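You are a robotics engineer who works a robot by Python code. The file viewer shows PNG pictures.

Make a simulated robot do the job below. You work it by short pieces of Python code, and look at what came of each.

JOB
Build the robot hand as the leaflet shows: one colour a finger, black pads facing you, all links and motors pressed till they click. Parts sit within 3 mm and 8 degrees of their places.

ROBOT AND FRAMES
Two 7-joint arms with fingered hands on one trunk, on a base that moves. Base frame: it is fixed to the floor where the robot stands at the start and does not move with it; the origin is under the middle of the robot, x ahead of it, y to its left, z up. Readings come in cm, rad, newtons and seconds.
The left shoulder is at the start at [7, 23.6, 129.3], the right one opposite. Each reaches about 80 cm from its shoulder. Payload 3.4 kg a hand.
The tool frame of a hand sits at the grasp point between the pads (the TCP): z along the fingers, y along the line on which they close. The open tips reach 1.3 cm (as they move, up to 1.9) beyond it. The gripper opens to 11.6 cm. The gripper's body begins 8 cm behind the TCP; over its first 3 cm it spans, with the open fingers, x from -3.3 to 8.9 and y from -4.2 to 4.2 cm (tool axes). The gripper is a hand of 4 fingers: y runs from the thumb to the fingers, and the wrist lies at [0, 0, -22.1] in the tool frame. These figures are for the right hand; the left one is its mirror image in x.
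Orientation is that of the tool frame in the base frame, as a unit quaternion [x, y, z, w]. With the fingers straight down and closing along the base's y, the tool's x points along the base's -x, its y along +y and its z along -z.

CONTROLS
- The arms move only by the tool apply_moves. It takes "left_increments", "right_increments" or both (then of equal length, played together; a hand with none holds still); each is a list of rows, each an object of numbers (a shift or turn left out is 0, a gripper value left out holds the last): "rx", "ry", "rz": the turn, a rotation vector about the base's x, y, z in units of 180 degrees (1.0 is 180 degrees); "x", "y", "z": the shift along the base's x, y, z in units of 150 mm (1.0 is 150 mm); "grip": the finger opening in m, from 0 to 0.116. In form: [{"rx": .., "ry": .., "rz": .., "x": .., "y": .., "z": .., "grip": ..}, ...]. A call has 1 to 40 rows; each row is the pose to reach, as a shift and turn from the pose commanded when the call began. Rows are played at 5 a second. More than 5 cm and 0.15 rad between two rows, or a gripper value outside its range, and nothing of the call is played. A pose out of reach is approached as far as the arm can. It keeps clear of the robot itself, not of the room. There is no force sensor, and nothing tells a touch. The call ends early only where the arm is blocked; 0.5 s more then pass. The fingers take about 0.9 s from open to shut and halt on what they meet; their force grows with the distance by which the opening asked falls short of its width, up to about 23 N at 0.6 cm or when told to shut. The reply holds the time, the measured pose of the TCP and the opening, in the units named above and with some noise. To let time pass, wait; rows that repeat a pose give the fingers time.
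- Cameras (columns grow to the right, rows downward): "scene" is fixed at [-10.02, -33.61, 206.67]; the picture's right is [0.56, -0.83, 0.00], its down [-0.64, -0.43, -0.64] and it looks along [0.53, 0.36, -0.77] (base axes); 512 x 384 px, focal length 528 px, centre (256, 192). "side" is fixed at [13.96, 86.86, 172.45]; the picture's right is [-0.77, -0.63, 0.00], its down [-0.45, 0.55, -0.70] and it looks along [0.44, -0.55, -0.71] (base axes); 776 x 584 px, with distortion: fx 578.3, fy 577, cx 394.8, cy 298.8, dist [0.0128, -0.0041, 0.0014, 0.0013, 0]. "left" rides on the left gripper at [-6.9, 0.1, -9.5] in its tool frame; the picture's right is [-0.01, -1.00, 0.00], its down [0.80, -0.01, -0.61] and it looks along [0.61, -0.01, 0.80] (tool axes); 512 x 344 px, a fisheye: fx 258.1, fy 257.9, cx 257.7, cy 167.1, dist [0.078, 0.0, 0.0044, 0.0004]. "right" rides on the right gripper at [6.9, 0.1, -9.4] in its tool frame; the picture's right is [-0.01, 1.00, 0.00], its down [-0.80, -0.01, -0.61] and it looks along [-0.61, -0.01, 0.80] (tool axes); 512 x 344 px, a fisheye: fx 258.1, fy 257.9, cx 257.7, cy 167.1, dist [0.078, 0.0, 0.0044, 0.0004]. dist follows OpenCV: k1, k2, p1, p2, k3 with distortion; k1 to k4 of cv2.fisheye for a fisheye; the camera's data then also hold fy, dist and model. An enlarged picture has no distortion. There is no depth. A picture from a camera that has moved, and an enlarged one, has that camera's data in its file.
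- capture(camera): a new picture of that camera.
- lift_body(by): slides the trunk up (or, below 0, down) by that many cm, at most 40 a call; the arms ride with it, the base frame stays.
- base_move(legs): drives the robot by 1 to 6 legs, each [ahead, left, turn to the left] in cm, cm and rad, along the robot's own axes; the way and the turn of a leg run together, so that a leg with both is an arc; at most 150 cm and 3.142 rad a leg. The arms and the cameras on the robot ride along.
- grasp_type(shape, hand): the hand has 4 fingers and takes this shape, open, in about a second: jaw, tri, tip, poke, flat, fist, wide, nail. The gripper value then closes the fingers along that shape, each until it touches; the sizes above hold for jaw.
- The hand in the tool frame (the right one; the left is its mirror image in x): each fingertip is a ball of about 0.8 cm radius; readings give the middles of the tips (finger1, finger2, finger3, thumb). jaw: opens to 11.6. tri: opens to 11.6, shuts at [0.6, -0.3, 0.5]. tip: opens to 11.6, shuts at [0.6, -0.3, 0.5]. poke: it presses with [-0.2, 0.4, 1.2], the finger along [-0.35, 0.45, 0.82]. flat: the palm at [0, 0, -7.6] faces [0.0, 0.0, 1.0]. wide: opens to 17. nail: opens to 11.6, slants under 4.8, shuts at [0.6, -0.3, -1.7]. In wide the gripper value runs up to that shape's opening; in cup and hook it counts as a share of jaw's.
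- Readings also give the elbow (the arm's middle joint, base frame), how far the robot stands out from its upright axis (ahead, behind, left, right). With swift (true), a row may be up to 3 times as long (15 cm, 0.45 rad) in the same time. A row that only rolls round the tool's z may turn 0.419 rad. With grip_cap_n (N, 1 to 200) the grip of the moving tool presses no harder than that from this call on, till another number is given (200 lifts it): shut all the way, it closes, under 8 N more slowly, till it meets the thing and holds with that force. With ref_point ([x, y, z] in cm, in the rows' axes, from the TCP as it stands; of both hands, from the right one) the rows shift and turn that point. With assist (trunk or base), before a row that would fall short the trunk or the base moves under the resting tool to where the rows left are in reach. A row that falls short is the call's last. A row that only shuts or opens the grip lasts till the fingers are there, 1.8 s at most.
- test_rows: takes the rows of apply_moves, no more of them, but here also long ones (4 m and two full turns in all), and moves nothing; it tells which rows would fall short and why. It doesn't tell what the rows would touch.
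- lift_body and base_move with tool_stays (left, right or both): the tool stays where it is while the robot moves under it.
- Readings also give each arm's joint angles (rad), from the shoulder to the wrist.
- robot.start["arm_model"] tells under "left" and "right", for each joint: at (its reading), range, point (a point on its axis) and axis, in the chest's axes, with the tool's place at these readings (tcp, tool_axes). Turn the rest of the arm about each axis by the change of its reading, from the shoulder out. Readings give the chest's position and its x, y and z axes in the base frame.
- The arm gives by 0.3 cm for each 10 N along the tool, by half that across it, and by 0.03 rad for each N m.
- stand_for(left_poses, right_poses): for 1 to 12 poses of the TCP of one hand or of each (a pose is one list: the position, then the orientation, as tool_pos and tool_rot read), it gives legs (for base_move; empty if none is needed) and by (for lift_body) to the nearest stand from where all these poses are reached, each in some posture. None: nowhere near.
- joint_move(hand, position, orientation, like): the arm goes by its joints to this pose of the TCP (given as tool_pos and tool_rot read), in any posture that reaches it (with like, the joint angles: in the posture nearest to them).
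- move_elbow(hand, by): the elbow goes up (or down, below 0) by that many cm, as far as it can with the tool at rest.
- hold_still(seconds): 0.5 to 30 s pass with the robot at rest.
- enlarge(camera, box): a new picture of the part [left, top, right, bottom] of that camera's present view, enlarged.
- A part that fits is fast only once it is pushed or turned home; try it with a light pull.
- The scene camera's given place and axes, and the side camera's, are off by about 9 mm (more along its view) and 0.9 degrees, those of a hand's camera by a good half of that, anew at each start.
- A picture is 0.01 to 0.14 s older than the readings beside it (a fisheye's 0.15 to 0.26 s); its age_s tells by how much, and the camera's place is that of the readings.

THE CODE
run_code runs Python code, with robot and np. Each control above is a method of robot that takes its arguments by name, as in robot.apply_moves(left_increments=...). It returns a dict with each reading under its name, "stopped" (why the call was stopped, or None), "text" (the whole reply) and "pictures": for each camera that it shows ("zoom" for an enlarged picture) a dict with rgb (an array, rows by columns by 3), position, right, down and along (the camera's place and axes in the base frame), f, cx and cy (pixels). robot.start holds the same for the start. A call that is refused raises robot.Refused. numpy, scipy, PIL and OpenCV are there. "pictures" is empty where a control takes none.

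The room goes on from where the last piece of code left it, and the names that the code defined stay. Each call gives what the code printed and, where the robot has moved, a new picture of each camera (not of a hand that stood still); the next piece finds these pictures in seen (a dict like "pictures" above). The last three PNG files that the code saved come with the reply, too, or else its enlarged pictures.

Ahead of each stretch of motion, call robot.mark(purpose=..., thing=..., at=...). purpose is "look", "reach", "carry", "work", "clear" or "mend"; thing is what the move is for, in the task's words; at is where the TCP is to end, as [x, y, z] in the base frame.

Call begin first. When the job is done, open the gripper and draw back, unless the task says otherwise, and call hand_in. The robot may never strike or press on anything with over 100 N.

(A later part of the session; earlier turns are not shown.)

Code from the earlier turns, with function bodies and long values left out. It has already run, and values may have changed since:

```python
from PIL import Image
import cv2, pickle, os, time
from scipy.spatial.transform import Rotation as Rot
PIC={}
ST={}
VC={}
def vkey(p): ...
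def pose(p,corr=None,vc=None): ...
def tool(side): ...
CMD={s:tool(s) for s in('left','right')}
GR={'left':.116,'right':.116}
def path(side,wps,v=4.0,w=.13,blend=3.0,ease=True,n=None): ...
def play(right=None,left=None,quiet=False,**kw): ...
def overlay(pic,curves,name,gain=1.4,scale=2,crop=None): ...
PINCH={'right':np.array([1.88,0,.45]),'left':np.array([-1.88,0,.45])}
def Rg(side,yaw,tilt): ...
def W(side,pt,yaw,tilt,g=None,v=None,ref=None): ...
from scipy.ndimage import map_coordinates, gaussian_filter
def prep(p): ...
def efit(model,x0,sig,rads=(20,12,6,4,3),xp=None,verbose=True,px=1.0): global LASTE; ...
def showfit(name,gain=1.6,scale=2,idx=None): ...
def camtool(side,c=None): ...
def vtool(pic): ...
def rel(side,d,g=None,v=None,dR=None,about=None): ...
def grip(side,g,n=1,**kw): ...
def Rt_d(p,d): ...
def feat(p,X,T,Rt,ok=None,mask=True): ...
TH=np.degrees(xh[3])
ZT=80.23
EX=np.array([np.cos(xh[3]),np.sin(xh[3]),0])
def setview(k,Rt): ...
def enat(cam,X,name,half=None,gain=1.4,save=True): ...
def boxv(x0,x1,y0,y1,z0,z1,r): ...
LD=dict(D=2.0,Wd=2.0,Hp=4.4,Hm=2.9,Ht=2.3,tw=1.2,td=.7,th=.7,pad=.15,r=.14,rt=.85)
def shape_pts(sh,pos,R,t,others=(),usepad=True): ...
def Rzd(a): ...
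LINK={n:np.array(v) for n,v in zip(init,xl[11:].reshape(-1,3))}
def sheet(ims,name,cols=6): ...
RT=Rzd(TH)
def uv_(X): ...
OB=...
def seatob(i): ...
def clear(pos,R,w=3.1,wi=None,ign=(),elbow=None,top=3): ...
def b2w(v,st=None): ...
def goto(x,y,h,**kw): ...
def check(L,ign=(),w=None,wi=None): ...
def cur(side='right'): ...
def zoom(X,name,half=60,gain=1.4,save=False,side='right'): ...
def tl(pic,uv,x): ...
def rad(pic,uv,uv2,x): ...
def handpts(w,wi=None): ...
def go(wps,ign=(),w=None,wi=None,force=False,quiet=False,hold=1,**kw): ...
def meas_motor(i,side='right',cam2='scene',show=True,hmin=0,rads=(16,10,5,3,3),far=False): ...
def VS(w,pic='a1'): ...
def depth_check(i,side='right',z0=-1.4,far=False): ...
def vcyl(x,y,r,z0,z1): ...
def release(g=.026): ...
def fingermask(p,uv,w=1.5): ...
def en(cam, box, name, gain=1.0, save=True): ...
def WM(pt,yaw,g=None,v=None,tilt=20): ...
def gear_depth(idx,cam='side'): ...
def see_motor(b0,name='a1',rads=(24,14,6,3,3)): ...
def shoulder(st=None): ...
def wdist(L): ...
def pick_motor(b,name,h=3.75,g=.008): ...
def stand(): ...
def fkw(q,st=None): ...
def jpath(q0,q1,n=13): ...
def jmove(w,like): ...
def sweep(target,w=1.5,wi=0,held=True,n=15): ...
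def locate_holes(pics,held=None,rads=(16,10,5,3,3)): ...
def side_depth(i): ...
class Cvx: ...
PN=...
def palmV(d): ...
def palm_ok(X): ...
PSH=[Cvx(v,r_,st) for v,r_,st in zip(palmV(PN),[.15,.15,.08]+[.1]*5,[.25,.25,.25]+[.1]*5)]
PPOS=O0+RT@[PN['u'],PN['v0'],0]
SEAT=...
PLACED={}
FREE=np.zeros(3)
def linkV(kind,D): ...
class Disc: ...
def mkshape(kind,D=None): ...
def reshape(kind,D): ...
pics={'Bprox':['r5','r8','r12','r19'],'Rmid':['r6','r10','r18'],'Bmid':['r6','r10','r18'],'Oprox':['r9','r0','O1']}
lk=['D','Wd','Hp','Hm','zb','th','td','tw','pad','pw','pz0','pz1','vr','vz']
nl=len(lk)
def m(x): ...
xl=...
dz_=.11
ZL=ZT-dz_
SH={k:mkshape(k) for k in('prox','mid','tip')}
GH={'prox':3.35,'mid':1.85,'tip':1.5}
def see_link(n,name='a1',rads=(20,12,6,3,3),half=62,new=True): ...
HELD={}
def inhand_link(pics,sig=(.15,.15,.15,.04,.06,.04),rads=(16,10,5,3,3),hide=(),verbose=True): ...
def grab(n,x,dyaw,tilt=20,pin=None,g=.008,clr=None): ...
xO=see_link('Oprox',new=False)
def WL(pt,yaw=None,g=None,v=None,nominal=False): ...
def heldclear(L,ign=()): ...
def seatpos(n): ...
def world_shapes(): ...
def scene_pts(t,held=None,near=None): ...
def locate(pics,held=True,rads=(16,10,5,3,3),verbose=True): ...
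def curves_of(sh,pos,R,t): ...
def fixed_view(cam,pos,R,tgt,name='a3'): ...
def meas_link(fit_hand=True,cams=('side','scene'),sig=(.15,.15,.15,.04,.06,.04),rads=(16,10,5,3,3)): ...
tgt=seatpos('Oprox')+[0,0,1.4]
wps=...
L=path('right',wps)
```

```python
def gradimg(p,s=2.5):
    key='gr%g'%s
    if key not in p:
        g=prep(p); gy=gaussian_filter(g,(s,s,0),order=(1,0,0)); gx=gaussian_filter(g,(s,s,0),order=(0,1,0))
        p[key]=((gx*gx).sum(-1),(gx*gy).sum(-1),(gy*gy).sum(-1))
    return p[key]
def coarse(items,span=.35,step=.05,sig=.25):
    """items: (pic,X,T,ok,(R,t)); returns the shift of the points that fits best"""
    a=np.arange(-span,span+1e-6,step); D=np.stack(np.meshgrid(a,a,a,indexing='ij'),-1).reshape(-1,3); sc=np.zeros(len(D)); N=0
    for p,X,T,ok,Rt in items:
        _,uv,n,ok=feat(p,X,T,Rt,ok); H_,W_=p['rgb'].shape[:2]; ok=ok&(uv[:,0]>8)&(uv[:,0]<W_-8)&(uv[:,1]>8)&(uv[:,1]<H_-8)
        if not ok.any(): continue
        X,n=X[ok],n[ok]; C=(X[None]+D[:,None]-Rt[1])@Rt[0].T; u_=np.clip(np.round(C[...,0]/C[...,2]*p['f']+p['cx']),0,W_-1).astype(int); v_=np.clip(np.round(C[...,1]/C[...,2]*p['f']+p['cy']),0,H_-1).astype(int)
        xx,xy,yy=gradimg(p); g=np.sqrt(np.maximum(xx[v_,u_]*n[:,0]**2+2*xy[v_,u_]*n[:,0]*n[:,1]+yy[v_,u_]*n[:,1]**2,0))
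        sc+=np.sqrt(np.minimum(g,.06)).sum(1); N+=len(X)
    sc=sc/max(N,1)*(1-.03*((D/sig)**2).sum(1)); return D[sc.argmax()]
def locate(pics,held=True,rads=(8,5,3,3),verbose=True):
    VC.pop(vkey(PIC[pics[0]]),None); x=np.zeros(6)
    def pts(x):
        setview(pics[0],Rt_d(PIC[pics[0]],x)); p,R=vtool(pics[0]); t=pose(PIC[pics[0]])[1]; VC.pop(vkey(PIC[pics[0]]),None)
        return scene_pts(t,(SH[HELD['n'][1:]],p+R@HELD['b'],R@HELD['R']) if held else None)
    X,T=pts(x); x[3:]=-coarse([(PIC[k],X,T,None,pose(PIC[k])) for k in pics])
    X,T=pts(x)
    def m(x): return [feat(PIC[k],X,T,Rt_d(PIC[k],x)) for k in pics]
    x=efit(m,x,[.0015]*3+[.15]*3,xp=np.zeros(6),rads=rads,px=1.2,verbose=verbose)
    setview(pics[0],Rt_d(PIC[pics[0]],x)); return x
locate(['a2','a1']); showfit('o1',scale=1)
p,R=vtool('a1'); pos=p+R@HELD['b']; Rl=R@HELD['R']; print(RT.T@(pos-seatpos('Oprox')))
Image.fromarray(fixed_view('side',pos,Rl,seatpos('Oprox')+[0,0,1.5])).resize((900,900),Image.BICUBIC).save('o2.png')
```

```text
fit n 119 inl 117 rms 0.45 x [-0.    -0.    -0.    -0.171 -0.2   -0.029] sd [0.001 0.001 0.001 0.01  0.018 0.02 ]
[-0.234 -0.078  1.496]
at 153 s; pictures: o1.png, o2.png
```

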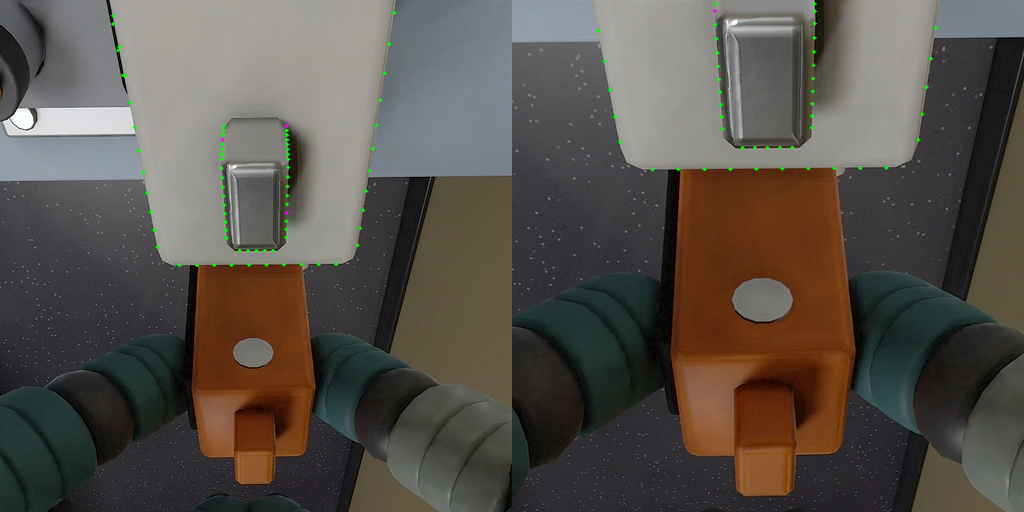

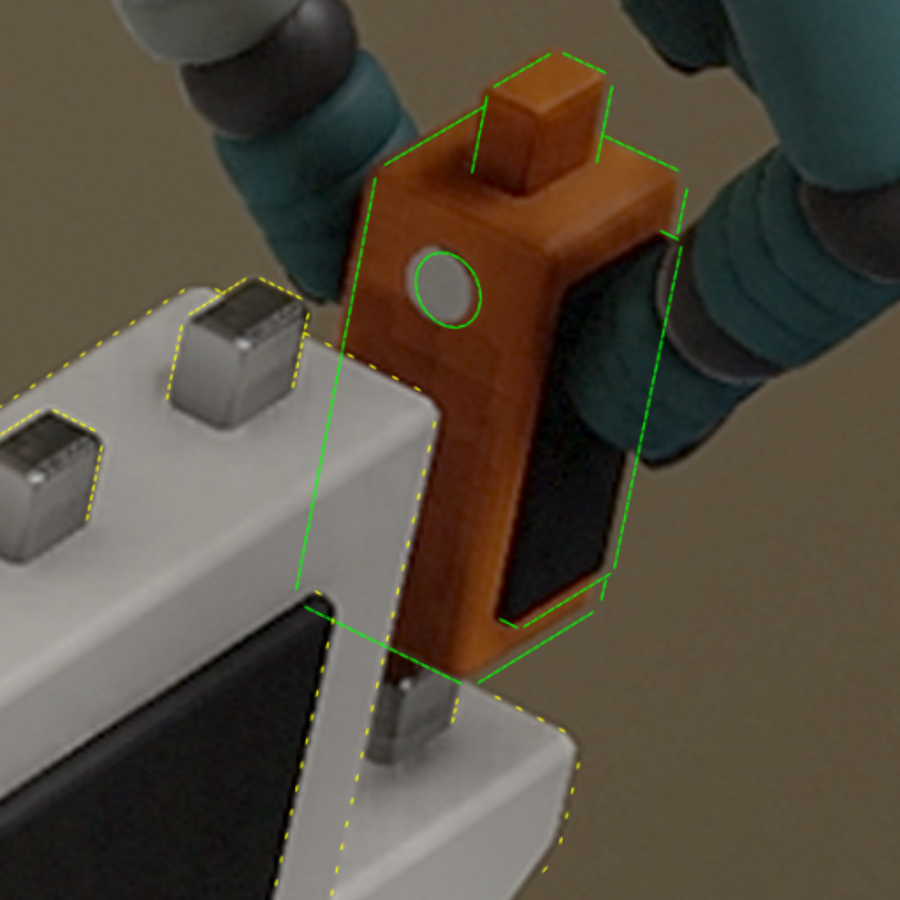

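```python
SIDEOFF={'side':np.zeros(3),'scene':np.zeros(3)}; SCL=np.zeros(2)
def joint(fixed=('a3',),rads=(6,4,3,3),sig_s=(.012,.012),verbose=True,sigrot=(.02,.02,.02)):
    kind=HELD['n'][1:]; p,R=vtool('a1'); pos0=p+R@HELD['b']; R0_=R@HELD['R']; h=np.array([0,0,GH[kind]]); tgt=seatpos(HELD['n'])
    hs=(SH[kind],pos0,R0_); WS=world_shapes()
    th=pose(PIC['a1'])[1]; Xh,Th=scene_pts(th,hs); FX={k:scene_pts(pose(PIC[k])[1],hs) for k in fixed}
    FX={k:(X[np.linalg.norm(X-tgt,axis=1)<12],T[np.linalg.norm(X-tgt,axis=1)<12]) for k,(X,T) in FX.items()}
    hp,hr,_=handpts(1.8,0) if HELD['pin'][0]>0 else handpts(0,1.8); hp=hp@R.T+p
    def handocc(X,t):
        d=t-X; d/=np.linalg.norm(d,axis=1)[:,None]; v=hp[None]-X[:,None]; s=(v*d[:,None]).sum(-1)
        return ((np.linalg.norm(v-s[...,None]*d[:,None],axis=-1)<hr+.12)&(s>-.3)).any(1)
    def dec(x):
        Rl=Rot.from_rotvec(x[3:6]).as_matrix()@R0_; return pos0+R0_@h+x[:3]-Rl@h,Rl
    oks={}
    for k in ['a1']+list(fixed):
        t=pose(PIC[k])[1]; X,T,ok=shape_pts(SH[kind],pos0,R0_,t,WS); oks[k]=ok if k=='a1' else ok&~handocc(X,t)
    FX={k:(X[o],T[o]) for k,(X,T) in FX.items() for o in [~handocc(X,pose(PIC[k])[1])]}
    def m(x):
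        pos,Rl=dec(x); out=[]; c=pos+Rl@h
        Xs=Xh+np.outer((Xh-PPOS)@EX,EX)*x[13]
        for k in('a1','a2'): out.append(feat(PIC[k],Xs,Th,Rt_d(PIC[k],x[6:12])))
        Rt=Rt_d(PIC['a1'],x[6:12]); X,T,_=shape_pts(SH[kind],pos,Rl,Rt[1]); out.append(feat(PIC['a1'],c+(X-c)*(1+x[12]),T,Rt,oks['a1']))
        for i,k in enumerate(fixed):
            Rt=Rt_d(PIC[k],np.r_[0,0,0,x[14+3*i:17+3*i]]); X,T,_=shape_pts(SH[kind],pos,Rl,Rt[1]); out.append(feat(PIC[k],c+(X-c)*(1+x[12]),T,Rt,oks[k])); out.append(feat(PIC[k],*FX[k],Rt))
        return out
    x0=np.zeros(14+3*len(fixed)); x0[12:14]=SCL
    x=efit(m,x0,np.r_[[.2]*3,sigrot,[.0015]*3,[.15]*3,sig_s,[.03]*3*len(fixed)],rads=rads,px=1.0,verbose=False)
    sd=LASTE[2]; pos,Rl=dec(x); setview('a1',Rt_d(PIC['a1'],x[6:12])); p,R=vtool('a1'); HELD['b']=R.T@(pos-p); HELD['R']=R.T@Rl
    e=RT.T@(pos-tgt); a=np.degrees(Rot.from_matrix(RT.T@Rl).as_rotvec())
    if verbose: print('JOINT link-seat',e,'turn',a.round(1),'sd',sd[:3].round(3),np.degrees(sd[3:6]).round(1),'scales',x[12:14].round(4),'fixed off',x[14:],'grip pt',HELD['b']+HELD['R']@h,'vis-cmd',p-CMD['right'][0])
    return e,a
e,a=joint(); showfit('o1',scale=1)
```

```text
JOINT link-seat [-0.224  0.067  1.627] turn [ 0.9  1.5 -1.3] sd [0.007 0.02  0.02 ] [0.4 0.2 0.3] scales [-0.011  0.006] fixed off [ 0.015 -0.01   0.026] grip pt [1.877 0.196 0.167] vis-cmd [-0.157 -0.114  0.017]
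at 153 s; pictures: o1.png
```

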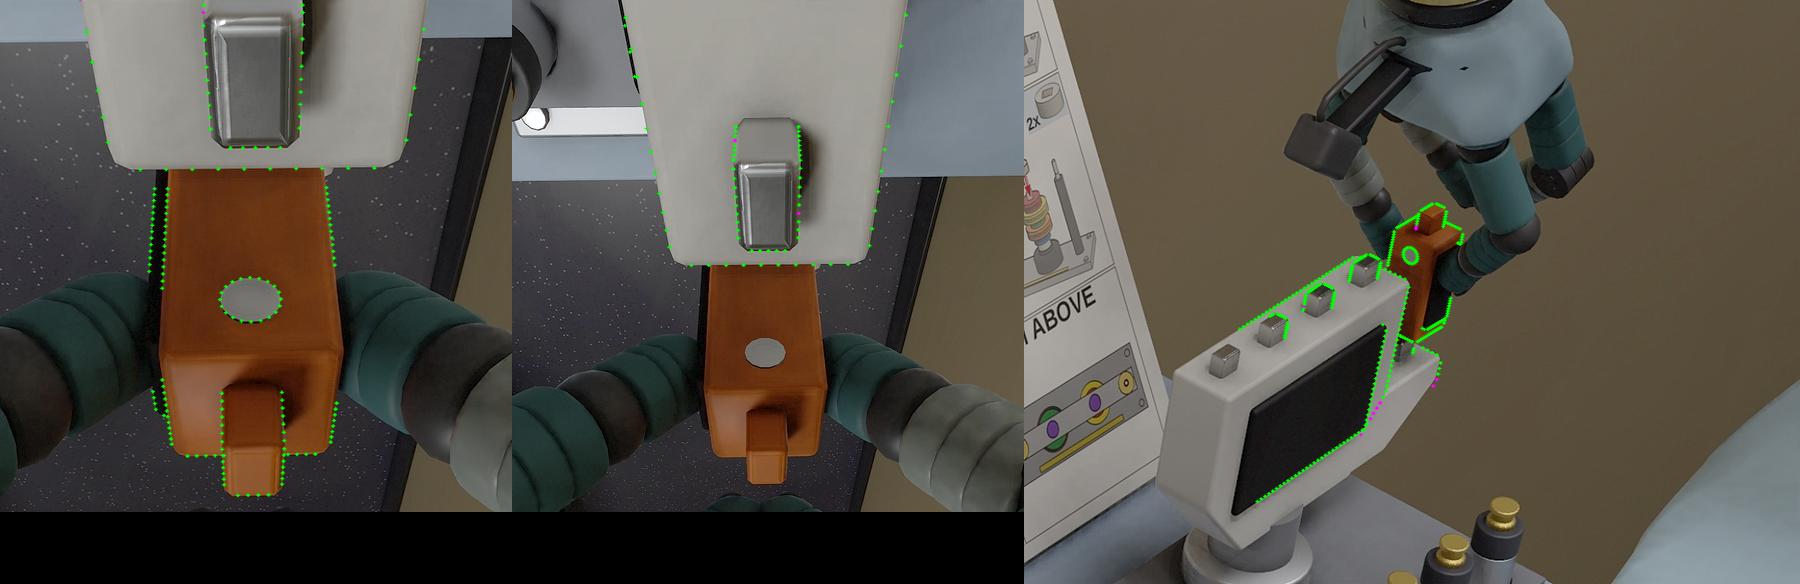

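```python
SCL[:]=[-.008,.004]
def meas_link(fixed=('side',),fit_hand=True,sig=(.15,.15,.15,.04,.06,.04),rads=(14,8,5,3),sigrot=(.02,.02,.02)):
    far=HELD['pin'][0]<0; tgt=seatpos(HELD['n'])
    en('right',[190,100,320,230] if far else [185,25,325,175],'a1',save=False); en('right',[150,0,360,150],'a2',save=False)
    if fit_hand:
        VC.pop(vkey(PIC['a1']),None); p,R=vtool('a1')
        inhand_link(['a1'],hide=[(sh,R.T@(pos-p),R.T@Rw) for sh,pos,Rw in world_shapes()],sig=sig,rads=rads)
    locate(['a2','a1'])
    p,R=vtool('a1'); print('   hand only: link-seat',RT.T@(p+R@HELD['b']-tgt))
    names=[]
    for c in fixed: names.append('a3' if c=='side' else 'a4'); enat(c,tgt+[0,0,1.5],names[-1],save=False)
    e,a=joint(tuple(names),sigrot=sigrot); showfit('t',scale=1,idx=[0,1]); ims=[np.array(Image.open('t.png'))]; ims=[ims[0][:,:512],ims[0][:,512:]]; os.remove('t.png')
    p,R=vtool('a1')
    for c,nm in zip(fixed,names): ims.append(fixed_view(c,p+R@HELD['b'],R@HELD['R'],tgt,nm))
    sheet(ims,'o1',cols=len(ims) if len(ims)<4 else 2); return e,a
go([VS(WL(seatpos('Oprox')+[0,0,1.15]))],w=1.8,wi=0,n=2,hold=2,quiet=True)
e,a=meas_link()
```

```text
rows 4 clearance ((1.59, 'palm', 'near'), 1) | every row is in reach
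>> ["right joints allow a turn about the tool's z of: [2.618, -3.491]"]
fit n 105 inl 105 rms 0.45 x [-0.063 -0.004  0.117 -0.    -0.002  0.   ] sd [0.021 0.006 0.03  0.006 0.011 0.006]
   in hand: grip pt [1.814 0.192 0.284] turn vs nominal (deg, tool axes) [1.9 0.8 0.7]
fit n 132 inl 130 rms 0.67 x [-0.    -0.001  0.    -0.009 -0.246 -0.075] sd [0.001 0.001 0.001 0.01  0.017 0.018]
   hand only: link-seat [-0.07  -0.127  1.07 ]
JOINT link-seat [-0.064 -0.013  1.177] turn [-0.   0.1 -0.3] sd [0.007 0.022 0.021] [0.4 0.2 0.3] scales [-0.009  0.009] fixed off [ 0.01  -0.005  0.014] grip pt [1.862 0.195 0.194] vis-cmd [-0.22  -0.094  0.065]
at 154 s; pictures: scene, right, side, o1.png
```

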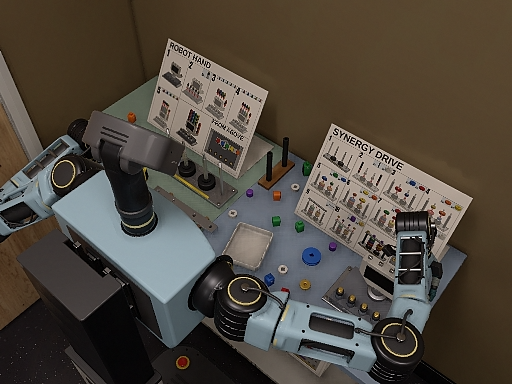

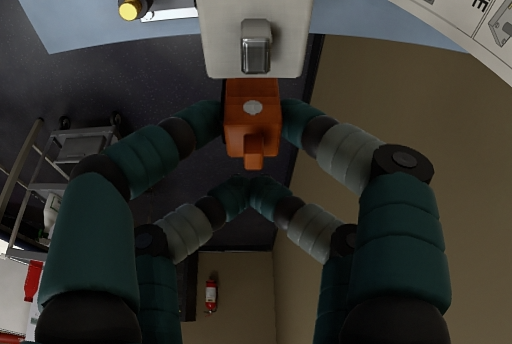

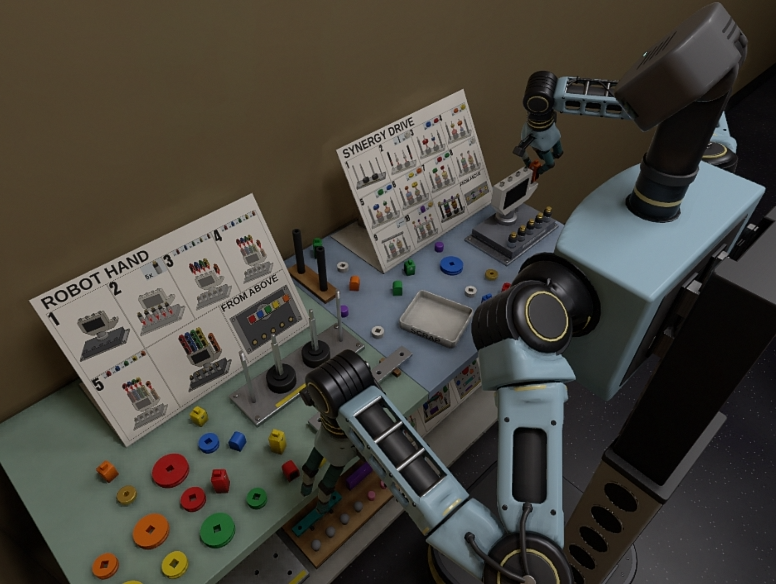

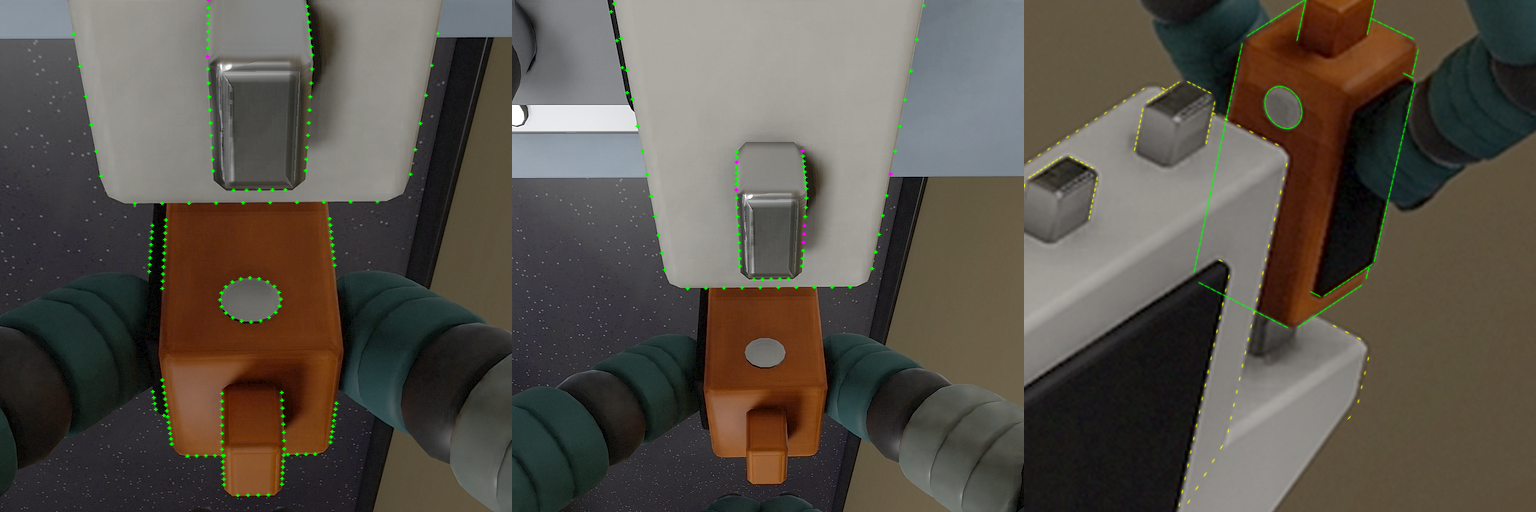

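```python
def ease_in(e,zto=.3,g=None):
    global FREE
    FREE=vtool('a1')[0]-CMD['right'][0]
    p,R=CMD['right']; g=GR['right'] if g is None else g; d=-RT@[e[0],e[1],0]; dz=zto-e[2]; z1=min(0,1.02-e[2])
    zs=[z1*.6,z1]+list(np.linspace(z1,dz,4)[1:])
    play(right=[(p+d+[0,0,z],R,g) for z in zs+[dz]],quiet=True)
robot.mark(purpose='work',thing='orange base link',at=[64.6,-31.9,94.2])
ease_in(e); e,a=meas_link()
```

```text
>> ["right joints allow a turn about the tool's z of: [2.618, -3.491]"]
fit n 76 inl 76 rms 0.48 x [-0.035 -0.023  0.063 -0.005  0.011  0.002] sd [0.034 0.01  0.045 0.007 0.013 0.008]
   in hand: grip pt [1.826 0.171 0.256] turn vs nominal (deg, tool axes) [1.7 1.6 0.8]
fit n 128 inl 128 rms 0.51 x [-0.    -0.001  0.     0.133 -0.228 -0.116] sd [0.001 0.001 0.001 0.008 0.014 0.012]
   hand only: link-seat [ 0.034 -0.071  0.201]
JOINT link-seat [0.033 0.014 0.264] turn [ 0.8 -0.2 -0.2] sd [0.008 0.028 0.023] [0.5 0.3 0.4] scales [-0.008  0.003] fixed off [ 0.007 -0.01   0.021] grip pt [1.87  0.173 0.179] vis-cmd [-0.184 -0.147  0.015]
at 156 s; pictures: scene, right, side, o1.png
```

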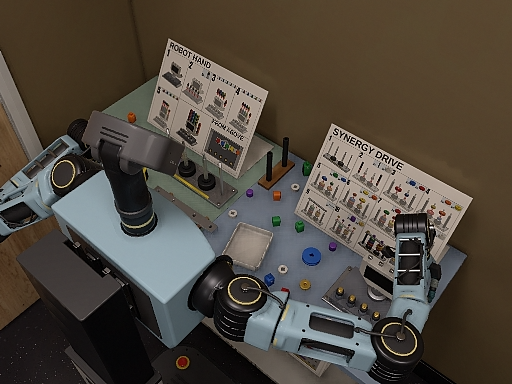

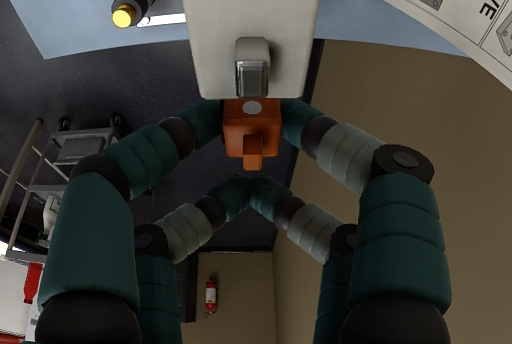

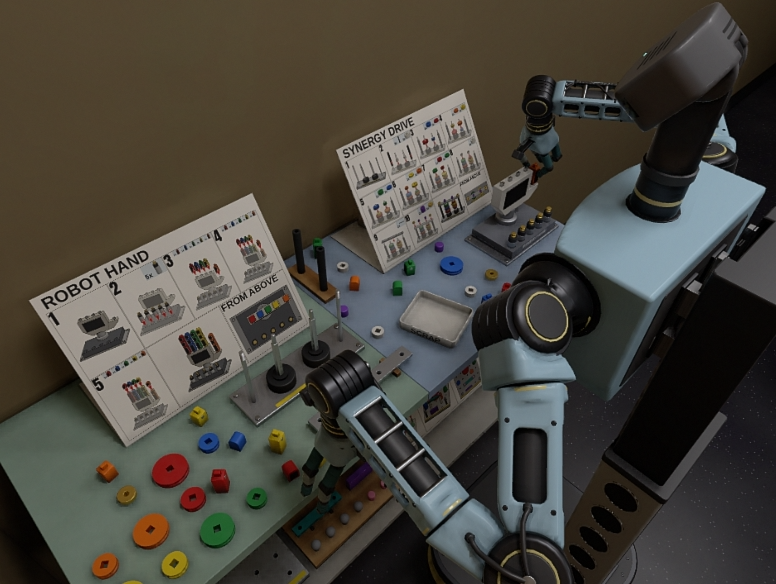

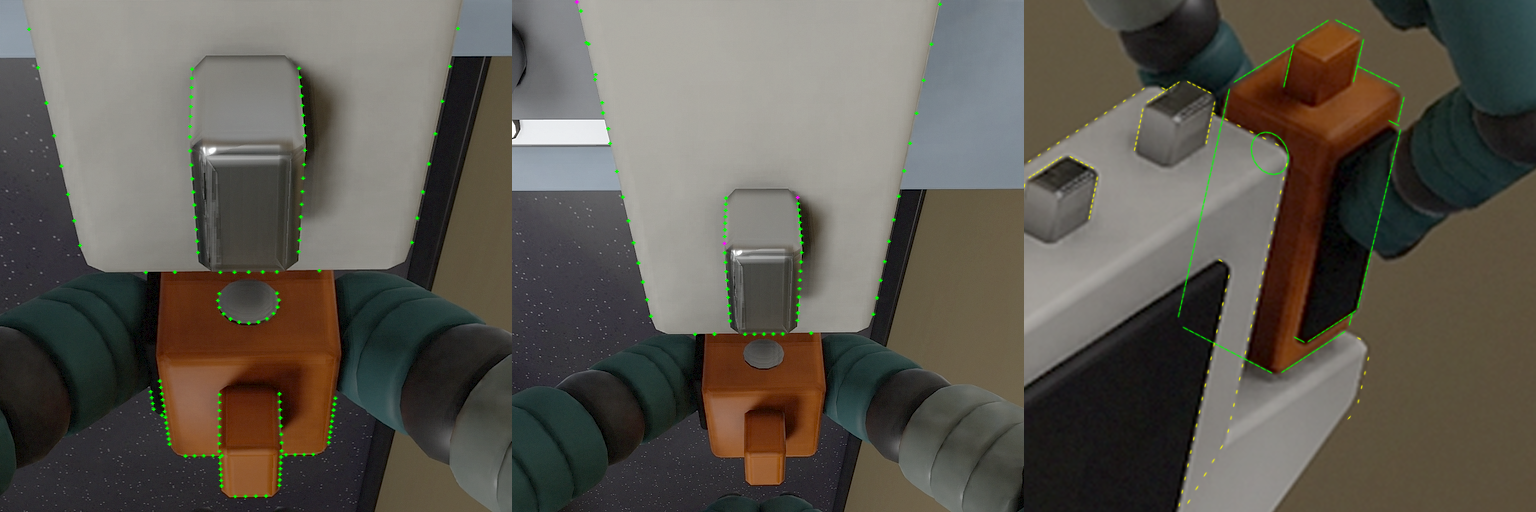

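```python
def give(): return (vtool('a1')[0]-CMD['right'][0]-FREE)[2]
def press(e,over=.85,g=0.0):
    L=path('right',[rel('right',[0,0,-e[2]-over],g)],n=3,ease=False); play(right=L+L[-1:],quiet=True)
FREE=vtool('a1')[0]-CMD['right'][0]
press(e); e,a=meas_link(rads=(24,12,6,3),sig=(.2,.15,.25,.04,.06,.04)); print('give',give())
```

```text
>> ["right joints allow a turn about the tool's z of: [2.443, -3.491]"]
fit n 67 inl 67 rms 0.38 x [-0.145  0.035 -0.037  0.011 -0.009 -0.005] sd [0.036 0.011 0.048 0.007 0.045 0.01 ]
   in hand: grip pt [1.726 0.208 0.143] turn vs nominal (deg, tool axes) [2.3 1.1 0.5]
fit n 117 inl 110 rms 0.76 x [-0.    -0.001 -0.    -0.012 -0.015 -0.11 ] sd [0.001 0.001 0.001 0.008 0.018 0.011]
   hand only: link-seat [-0.012  0.147  0.059]
JOINT link-seat [-0.016  0.098  0.116] turn [ 0.7  0.1 -0.2] sd [0.009 0.03  0.025] [0.8 0.3 0.4] scales [-0.008  0.002] fixed off [ 0.012 -0.001  0.007] grip pt [1.748 0.207 0.083] vis-cmd [-0.241  0.027  0.84 ]
give 0.8246294278621065
at 157 s; pictures: scene, side, o1.png
```

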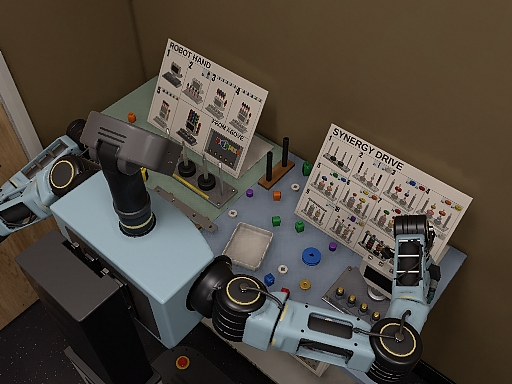

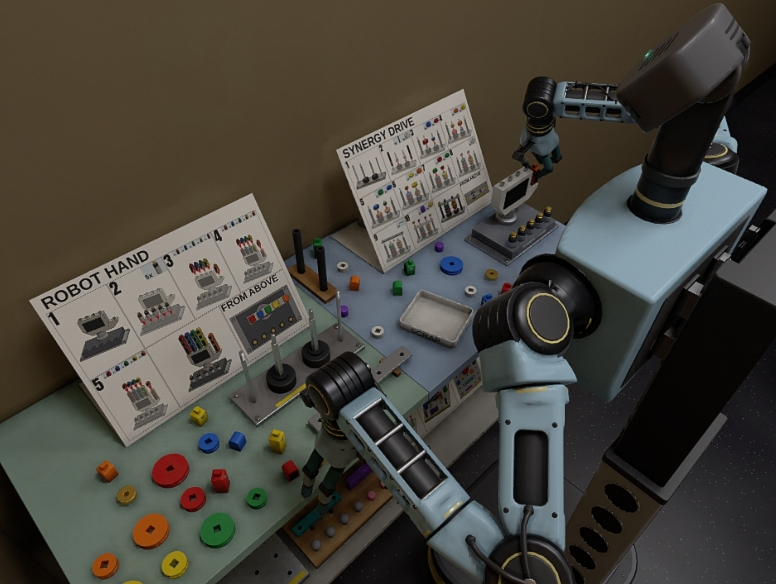

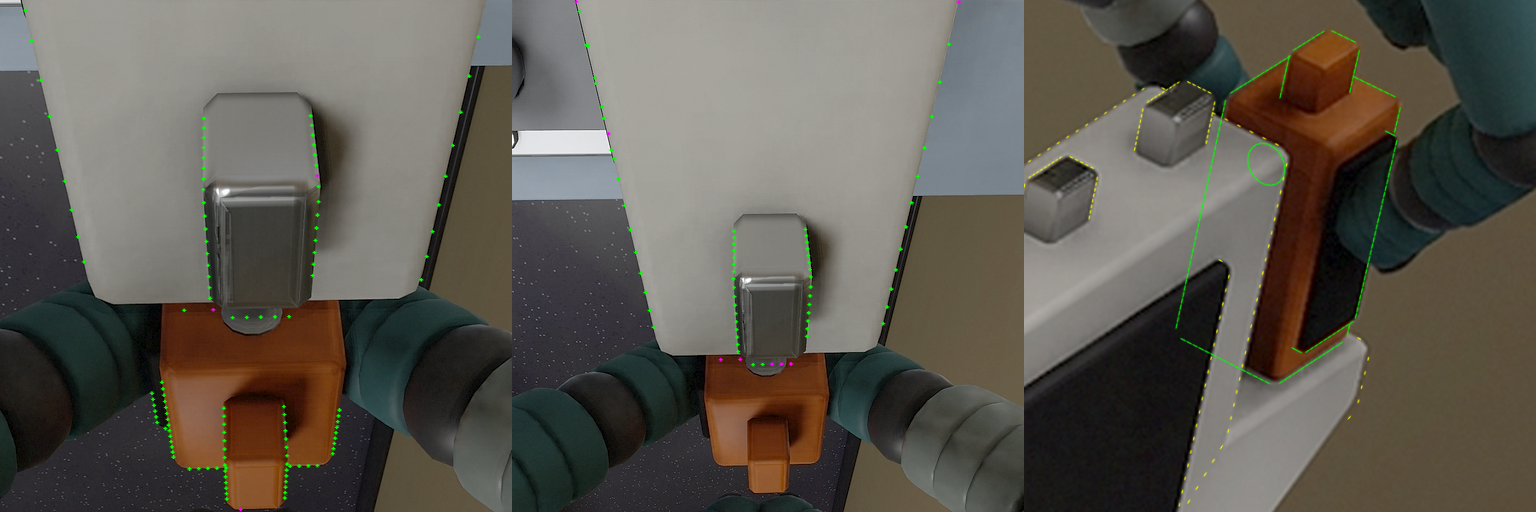

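```python
PSH=[Cvx(v,r_,st) for v,r_,st in zip(palmV(PN),[.15,.15,.08]+[.1]*5,[.12,.15,.2]+[.07]*5)]
def coarse(items,span=.36,step=.045,sig=.25):
    best=np.zeros(3)
    for sp,st,bl in((span,step,4),(.06,.015,2)):
        a=np.arange(-sp,sp+1e-6,st); D=best+np.stack(np.meshgrid(a,a,a,indexing='ij'),-1).reshape(-1,3); sc=np.zeros(len(D)); N=0
        for p,X,T,ok,Rt in items:
            _,uv,n,ok=feat(p,X,T,Rt,ok); H_,W_=p['rgb'].shape[:2]; ok=ok&(uv[:,0]>8)&(uv[:,0]<W_-8)&(uv[:,1]>8)&(uv[:,1]<H_-8)
            if not ok.any(): continue
            X,n=X[ok],n[ok]; C=((X-Rt[1])@Rt[0].T)[None]+(D@Rt[0].T)[:,None]; u_=np.clip(np.round(C[...,0]/C[...,2]*p['f']+p['cx']),0,W_-1).astype(int); v_=np.clip(np.round(C[...,1]/C[...,2]*p['f']+p['cy']),0,H_-1).astype(int)
            xx,xy,yy=gradimg(p,bl); g=np.sqrt(np.maximum(xx[v_,u_]*n[:,0]**2+2*xy[v_,u_]*n[:,0]*n[:,1]+yy[v_,u_]*n[:,1]**2,0))
            hz=np.abs(n[:,1])>.7; wt=np.where(hz,np.clip((~hz).sum()/max(hz.sum(),1)*.6,1,4),1)
            sc+=(np.minimum(g,.08)**.7)@wt; N+=len(X)
        sc=sc/max(N,1)*(1-.02*((D/sig)**2).sum(1)); best=D[sc.argmax()]
    return best
def fixed_z(n,cam='side',z0=.1,name='a3',new=True,hand=True,show=False):
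    """height of link n over its seat, as the fixed camera sees it"""
    tgt=seatpos(n); q=enat(cam,tgt+[0,0,1.5],name,save=False) if new else PIC[name]; t=pose(q)[1]
    WS=[(PSH,PPOS,RT)]+[(SH[k[1:]],v,RT) for k,v in PLACED.items() if k!=n]
    X,T,ok=shape_pts(SH[n[1:]],tgt+[0,0,z0],RT,t,WS); ok&=X[:,2]>tgt[2]+.4
    if hand:
        p,R=tool('right'); far=HELD['pin'][0]<0; hp,hr,_=handpts(*((0,1.8) if far else (1.8,0))); hp=hp@R.T+p
        d=t-X; d/=np.linalg.norm(d,axis=1)[:,None]; v=hp[None]-X[:,None]; s=(v*d[:,None]).sum(-1)
        ok&=~((np.linalg.norm(v-s[...,None]*d[:,None],axis=-1)<hr+.2)&(s>-.3)).any(1)
    def m(x): return [feat(q,X+RT@x[:3]-[0,0,z0],T,pose(q),ok)]
    x=efit(m,[0,0,z0],[.03,.015,.3],xp=[0,0,z0],rads=(6,4,3),verbose=False); E,M,sd=LASTE
    print('   %s z of %s: %.3f +-%.3f (u %.3f, n %d)'%(cam,n,x[2],sd[2],x[0],(E[0][2]>.2).sum())); return x[2]
z0=fixed_z('Oprox'); e,a=meas_link(); gv=give(); print('give',gv)
def pull(gv,extra=.22):
    L=path('right',[rel('right',[0,0,gv+extra])],n=3,ease=False); play(right=L+L[-1:],quiet=True)
pull(gv); z1=fixed_z('Oprox'); e,a=meas_link(); print('give',give())
```

```text
side z of Oprox: 0.088 +-0.022 (u 0.003, n 72)
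fit n 67 inl 67 rms 0.38 x [-0.02   0.     0.055 -0.    -0.005  0.001] sd [0.034 0.011 0.046 0.007 0.044 0.01 ]
   in hand: grip pt [1.728 0.207 0.138] turn vs nominal (deg, tool axes) [2.4 1.  0.4]
fit n 197 inl 188 rms 0.68 x [ 0.    -0.001 -0.    -0.017 -0.059 -0.108] sd [0.001 0.001 0.001 0.008 0.014 0.009]
   hand only: link-seat [-0.013  0.104  0.063]
JOINT link-seat [-0.011  0.095  0.11 ] turn [ 0.7  0.1 -0.2] sd [0.009 0.029 0.024] [0.8 0.3 0.4] scales [-0.008 -0.001] fixed off [ 0.012 -0.001  0.008] grip pt [1.751 0.208 0.076] vis-cmd [-0.239  0.02   0.829]
give 0.8132606012487997
>> ["right joints allow a turn about the tool's z of: [2.443, -3.491]"]
   side z of Oprox: 0.092 +-0.022 (u 0.004, n 70)
fit n 67 inl 67 rms 0.42 x [ 0.031 -0.009  0.168 -0.005  0.     0.004] sd [0.036 0.012 0.047 0.007 0.02  0.01 ]
   in hand: grip pt [1.782 0.199 0.244] turn vs nominal (deg, tool axes) [2.1 1.3 0.5]
fit n 211 inl 211 rms 0.55 x [-0.    -0.002 -0.     0.023 -0.252 -0.059] sd [0.001 0.001 0.001 0.008 0.012 0.009]
   hand only: link-seat [-0.021 -0.044  0.08 ]
JOINT link-seat [0.001 0.011 0.131] turn [ 0.2  0.1 -0.1] sd [0.009 0.028 0.023] [0.5 0.3 0.4] scales [-0.006  0.001] fixed off [ 0.011 -0.005  0.016] grip pt [1.829 0.205 0.17 ] vis-cmd [-0.228 -0.075 -0.062]
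give -0.07696952905601506
at 158 s; pictures: scene, side, o1.png
```

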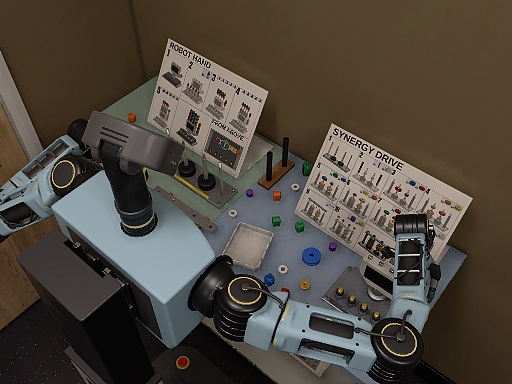

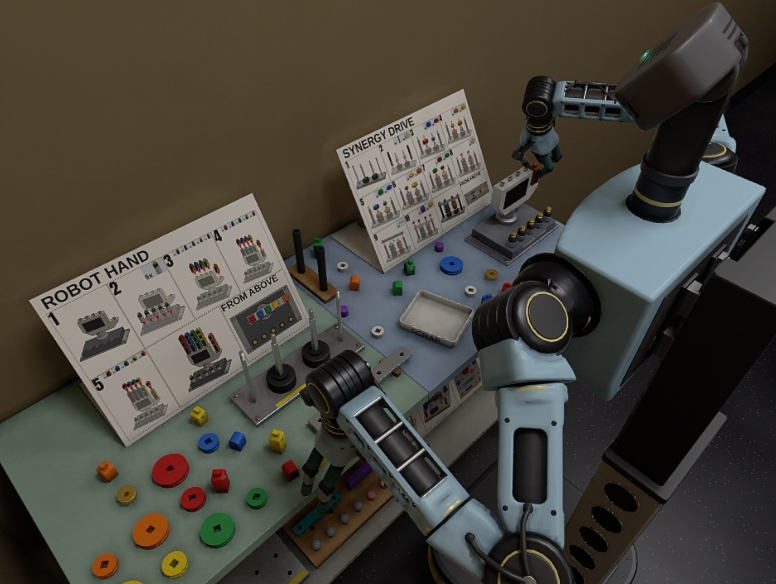

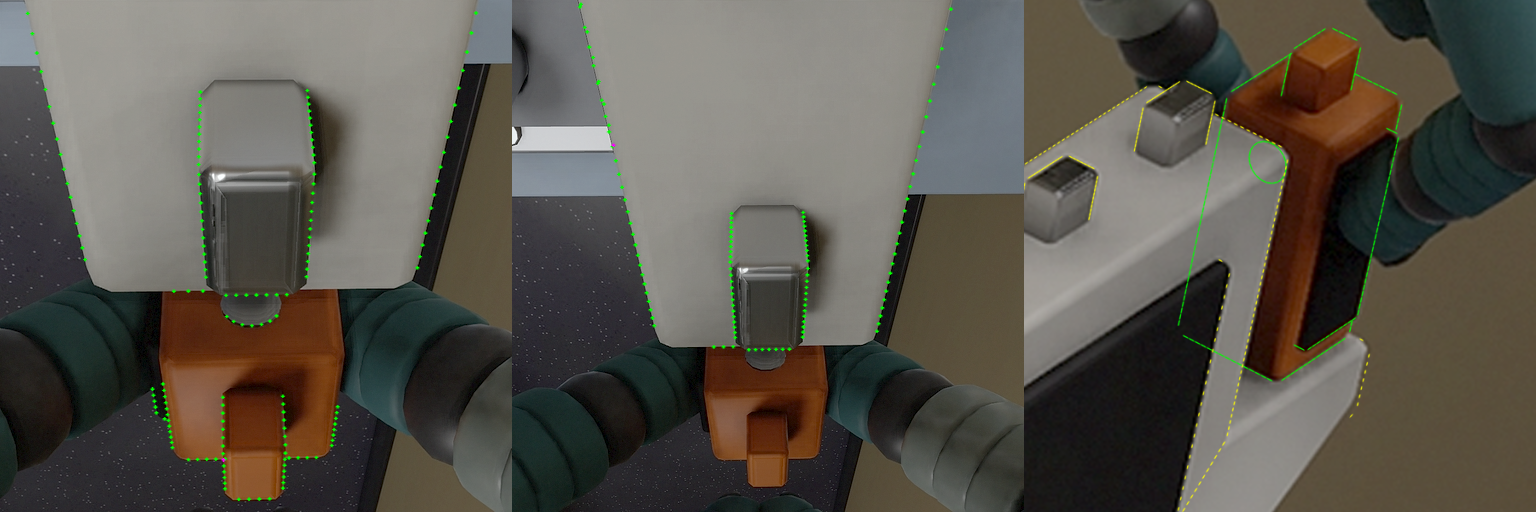

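```python
L=path('right',[rel('right',[0,0,.11])],n=1,ease=False); play(right=L+L[-1:]*2,quiet=True)
z1=fixed_z('Oprox'); e,a=meas_link(); print('give',give())
```

```text
>> ["right joints allow a turn about the tool's z of: [2.618, -3.491]"]
   side z of Oprox: 0.097 +-0.022 (u 0.002, n 71)
fit n 67 inl 67 rms 0.37 x [-0.027 -0.03   0.114  0.001  0.008  0.003] sd [0.035 0.011 0.046 0.007 0.02  0.01 ]
   in hand: grip pt [1.802 0.175 0.284] turn vs nominal (deg, tool axes) [2.  1.4 0.8]
fit n 211 inl 210 rms 0.57 x [-0.    -0.001 -0.     0.029 -0.234 -0.072] sd [0.001 0.001 0.001 0.008 0.012 0.009]
   hand only: link-seat [-0.015 -0.046  0.071]
JOINT link-seat [0.001 0.014 0.129] turn [ 0.3  0.1 -0.3] sd [0.009 0.028 0.023] [0.5 0.3 0.4] scales [-0.006  0.002] fixed off [ 0.011 -0.004  0.015] grip pt [1.846 0.18  0.213] vis-cmd [-0.201 -0.078 -0.124]
give -0.13889664811270563
at 159 s; pictures: scene, side, o1.png
```

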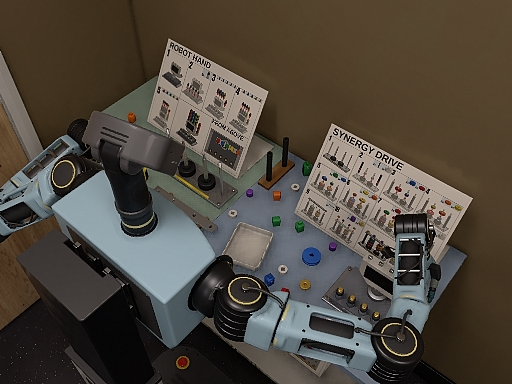

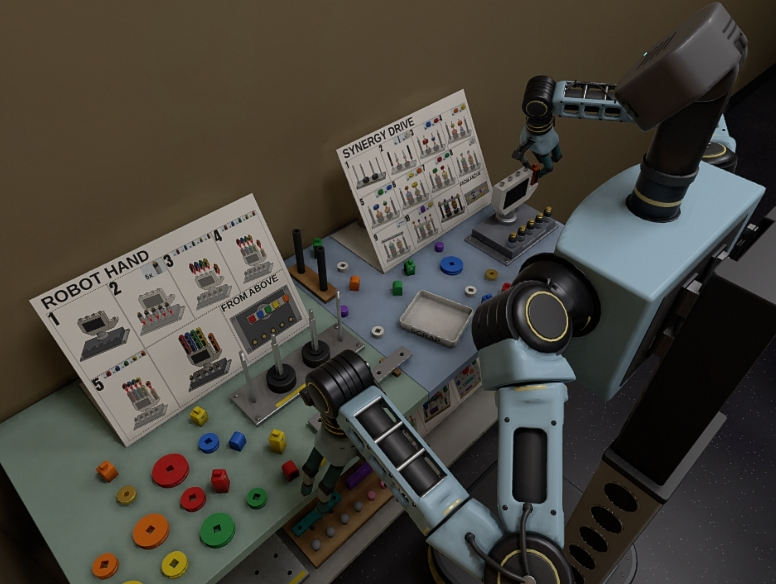

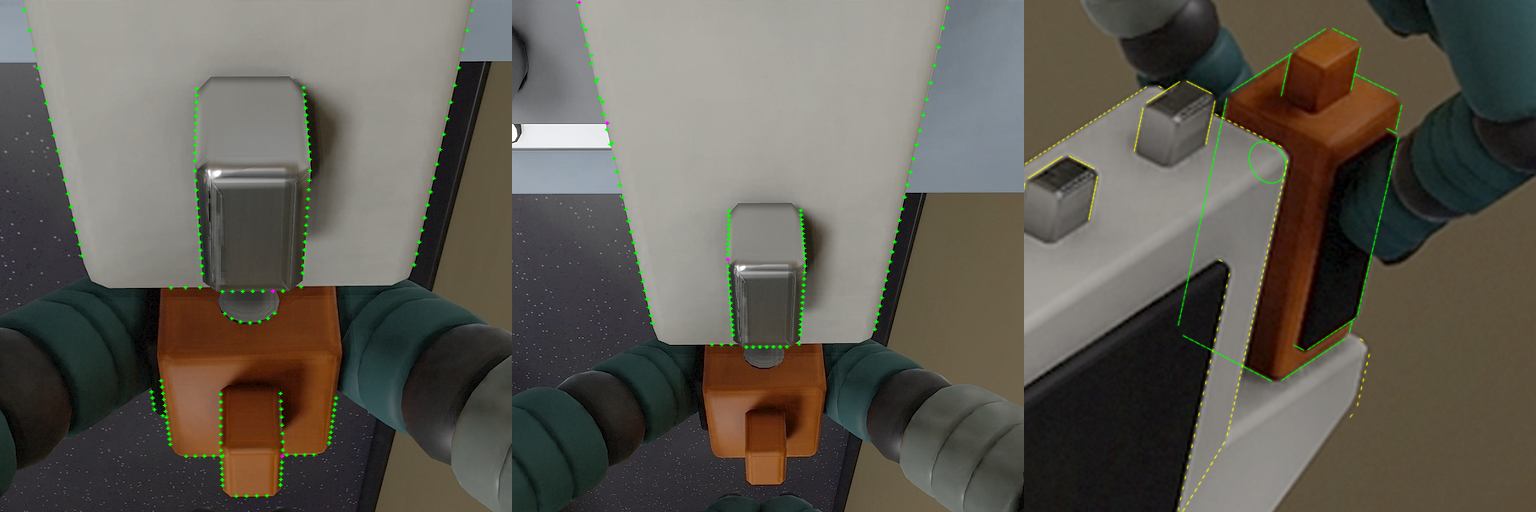

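```python
import inspect
np.set_printoptions(precision=3,suppress=True)
print(list(OB)); print(HELD); print(CMD['right'],FREE,GR); print(SEAT); print(LD); print(PLACED); print(LINK)
```

```text
['table', 'block', 'flange', 'collar', 'palm', 'ledge', 'leafS', 'leafH', 'post1', 'post2', 'wood', 'pole1', 'pole2', 'shaft1', 'shaft2', 'hub1', 'hub2', 'plate', 'tray', 'bar', 'wall', 'wallL', 'disc0', 'disc1', 'disc2', 'disc3', 'disc4', 'disc5', 'disc6', 'disc7', 'disc8', 'disc9', 'disc10', 'disc11', 'disc12', 'disc13', 'disc14', 'Bprox', 'Rmid', 'Bmid', 'Gmid', 'Gprox', 'Ymid', 'Yprox', 'Rprox', 'Omid', 'Otip', 'Gtip', 'Btip', 'Rtip', 'Ytip', 'seat4', 't1', 't2', 't3', 't4', 't5', 'seat3', 'leafSbase', 'seat2', 'seat1', 'seat0']
{'n': 'Oprox', 'R': array([[-0.015,  0.933, -0.361],
       [ 0.999,  0.026,  0.026],
       [ 0.034, -0.36 , -0.932]]), 'R0': array([[-0.   ,  0.94 , -0.342],
       [ 1.   ,  0.   ,  0.   ],
       [ 0.   , -0.342, -0.94 ]]), 'b': array([3.054, 0.092, 3.337]), 'dyaw': -90, 'tilt': 20, 'pin': array([1.88, 0.  , 0.45])}
(array([ 64.52 , -31.887,  94.431]), array([[ 0.079,  0.997, -0.002],
       [ 0.931, -0.074, -0.357],
       [-0.356,  0.027, -0.934]])) [-0.184 -0.147  0.015] {'left': 0.116, 'right': 0.0}
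{'R': array([ 65.938, -17.006,  95.467]), 'B': array([ 65.641, -20.058,  95.467]), 'G': array([ 65.344, -23.111,  95.467]), 'Y': array([ 65.047, -26.164,  95.467]), 'O': array([ 64.641, -30.335,  89.975])}
{'D': 2.0759396031908772, 'Wd': 2.056943234724788, 'Hp': 4.493283202691852, 'Hm': 2.8580292195559998, 'Ht': 2.8, 'tw': 1.0708206041097204, 'td': 0.6922126312289415, 'th': 0.8943417842472482, 'pad': 0.20141499900276627, 'r': 0.14, 'rt': 0.85, 'zb': -0.10443955840534407, 'pw': 0.7246187525049478, 'pz0': 0.532457920566696, 'pz1': 0.48404803048132927, 'vr': 0.3492876179693125, 'vz': 0.8219746477153226, 'tt': 0.0}
{}
{'Bprox': array([ 50.81 ,  -8.781, -92.89 ]), 'Rmid': array([ 52.202,  -1.119, 105.968]), 'Bmid': array([ 53.553,   4.565, 158.728]), 'Oprox': array([ 51.509, -20.519,  11.218]), 'Gmid': array([  73.522,    7.064, -123.079]), 'Gprox': array([ 93.733,  16.784, -45.625]), 'Ymid': array([77.587, 63.593, 99.259]), 'Yprox': array([ 62.402,  58.234, 111.895]), 'Rprox': array([ 64.118,  69.258, 133.065]), 'Omid': array([ 80.453,  80.126, 185.755]), 'Otip': array([ 79.818,  19.151, 125.468]), 'Gtip': array([ 71.45 ,  13.985, 133.214]), 'Btip': array([ 68.428,  62.407, 110.314]), 'Rtip': array([ 57.127,  60.232, -12.062]), 'Ytip': array([ 55.279,  55.381, -83.567])}
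at 159 s; pictures: none, as the robot has not moved
```

```python
for c in ('scene','side'):
    r=robot.capture(camera=c); im=r['pictures'][c]['rgb']; im=(255*(im/255.)**(1/1.3)).astype(np.uint8)
    Image.fromarray(im).resize((im.shape[1]*2,im.shape[0]*2),Image.LANCZOS).save(c+'_now.png')
print({k:v for k,v in ST.items() if k not in('text','pictures')})
```

```text
{'stopped': None, 'time_s': 158.5, 'left_tool_pos': [46.19, 56.96, 90.62], 'left_tool_rot': [0.054, 0.999, -0.003, -0.002], 'left_width': 11.58, 'left_shape': 'jaw', 'left_fingertips': [[-1.87, 6.61, 0.58], [1.92, 6.64, 0.5], [1.89, -6.61, 0.45], [-1.9, -6.59, 0.56]], 'left_joint angles': [-0.974, 0.592, 0.934, 2.506, -2.066, 1.808, -1.513], 'left_elbow': [16.42, 59.34, 107.02], 'right_tool_pos': [64.38, -31.84, 94.36], 'right_tool_rot': [0.723, 0.667, -0.125, 0.131], 'right_width': 1.76, 'right_shape': 'tip', 'right_fingertips': [[1.91, 1.72, 0.4], [-1.86, 0.5, 0.05], [-1.86, -0.49, 0.03], [1.91, -1.62, 0.31]], 'right_joint angles': [1.36, 1.229, -1.477, 1.702, 1.15, -1.614, 0.457], 'right_elbow': [35.02, -32.32, 118.45], 'trunk travel left (down, up)': [-71.0, 23.0], 'robot x, y, heading': [21.99, 18.05, -0.105], 'stands out': [53.2, 26.3, 49.0, 54.8], 'chest position': [21.92, 17.97, 120.53], 'chest axes': [[0.9944, -0.1058, -0.0011], [0.1058, 0.9944, 0.0002], [0.0011, -0.0003, 1.0]], 'arm_model': {'left': {'at': [-0.10978, 1.51634, 0.32027, 2.0745, -1.51774, 1.78024, -1.0732], 'range': [[-1.15192, 2.96706], [-0.40143, 2.56563], [-2.56563, 2.56563], [0.03491, 2.51327], [-2.86234, 2.86234], [-2.00713, 2.00713], [-3.00197, 3.00197]], 'point': [[6.71, 16.72, 0.05], [6.71, 23.41, 0.06], [6.66, 31.61, -0.37], [9.35, 50.77, -0.78], [19.03, 48.77, 1.42], [36.76, 39.12, 5.75], [36.78, 39.14, 0.25]], 'axis': [[0.0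, -1.0, -0.0015], [0.9942, 0.0002, -0.1074], [0.0059, -0.9986, 0.0527], [0.2111, -0.0502, -0.9762], [-0.8589, 0.4673, -0.2098], [0.4772, 0.8788, 0.0037], [-0.0034, -0.0024, 1.0]], 'slides': [False, False, False, False, False, False, False], 'tcp': [36.83, 39.17, -16.39], 'tool_axes': [[-1.0, -0.0001, -0.0034], [-0.0001, 1.0, 0.0024], [0.0034, 0.0024, -1.0]]}, 'right': {'at': [1.35298, 0.21886, -1.22697, 1.92143, 1.46259, -1.91742, 0.07592], 'range': [[-1.15192, 2.96706], [-0.40143, 2.56563], [-2.56563, 2.56563], [0.03491, 2.51327], [-2.86234, 2.86234], [-2.00713, 2.00713], [-3.00197, 3.00197]], 'point': [[6.71, -17.11, 0.0], [6.71, -23.8, -0.01], [14.54, -25.58, -1.73], [33.57, -27.1, -4.91], [35.7, -17.68, -1.87], [34.21, 1.66, 5.17], [34.23, 1.68, -0.33]], 'axis': [[0.0, -1.0, -0.0015], [-0.2139, 0.0015, -0.9769], [0.9536, -0.2168, -0.2091], [0.1299, -0.3304, 0.9349], [-0.0724, 0.9372, 0.3413], [0.9971, 0.0757, 0.0037], [0.0036, 0.002, -1.0]], 'slides': [False, False, False, False, False, False, False], 'tcp': [34.29, 1.71, -16.97], 'tool_axes': [[-1.0, 0.0002, -0.0036], [0.0002, 1.0, 0.002], [0.0036, 0.002, -1.0]]}}, "right joints allow a turn about the tool's z of": [2.618, -3.491], 'left hand out of reach, approached as far as the arm can': 'row 8 (row 8: joint 4 at its end (1 is at the shoulder); short by 3.5 cm and 0.0 rad)', "left joints allow a turn about the tool's z of": [1.571, -4.538], 'right hand out of reach, approached as far as the arm can': 'row 10 (row 10: joint 1, 2 at its end (1 is at the shoulder); short by 1.4 cm and 0.0 rad)'}
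at 159 s; pictures: scene_now.png, side_now.png
```

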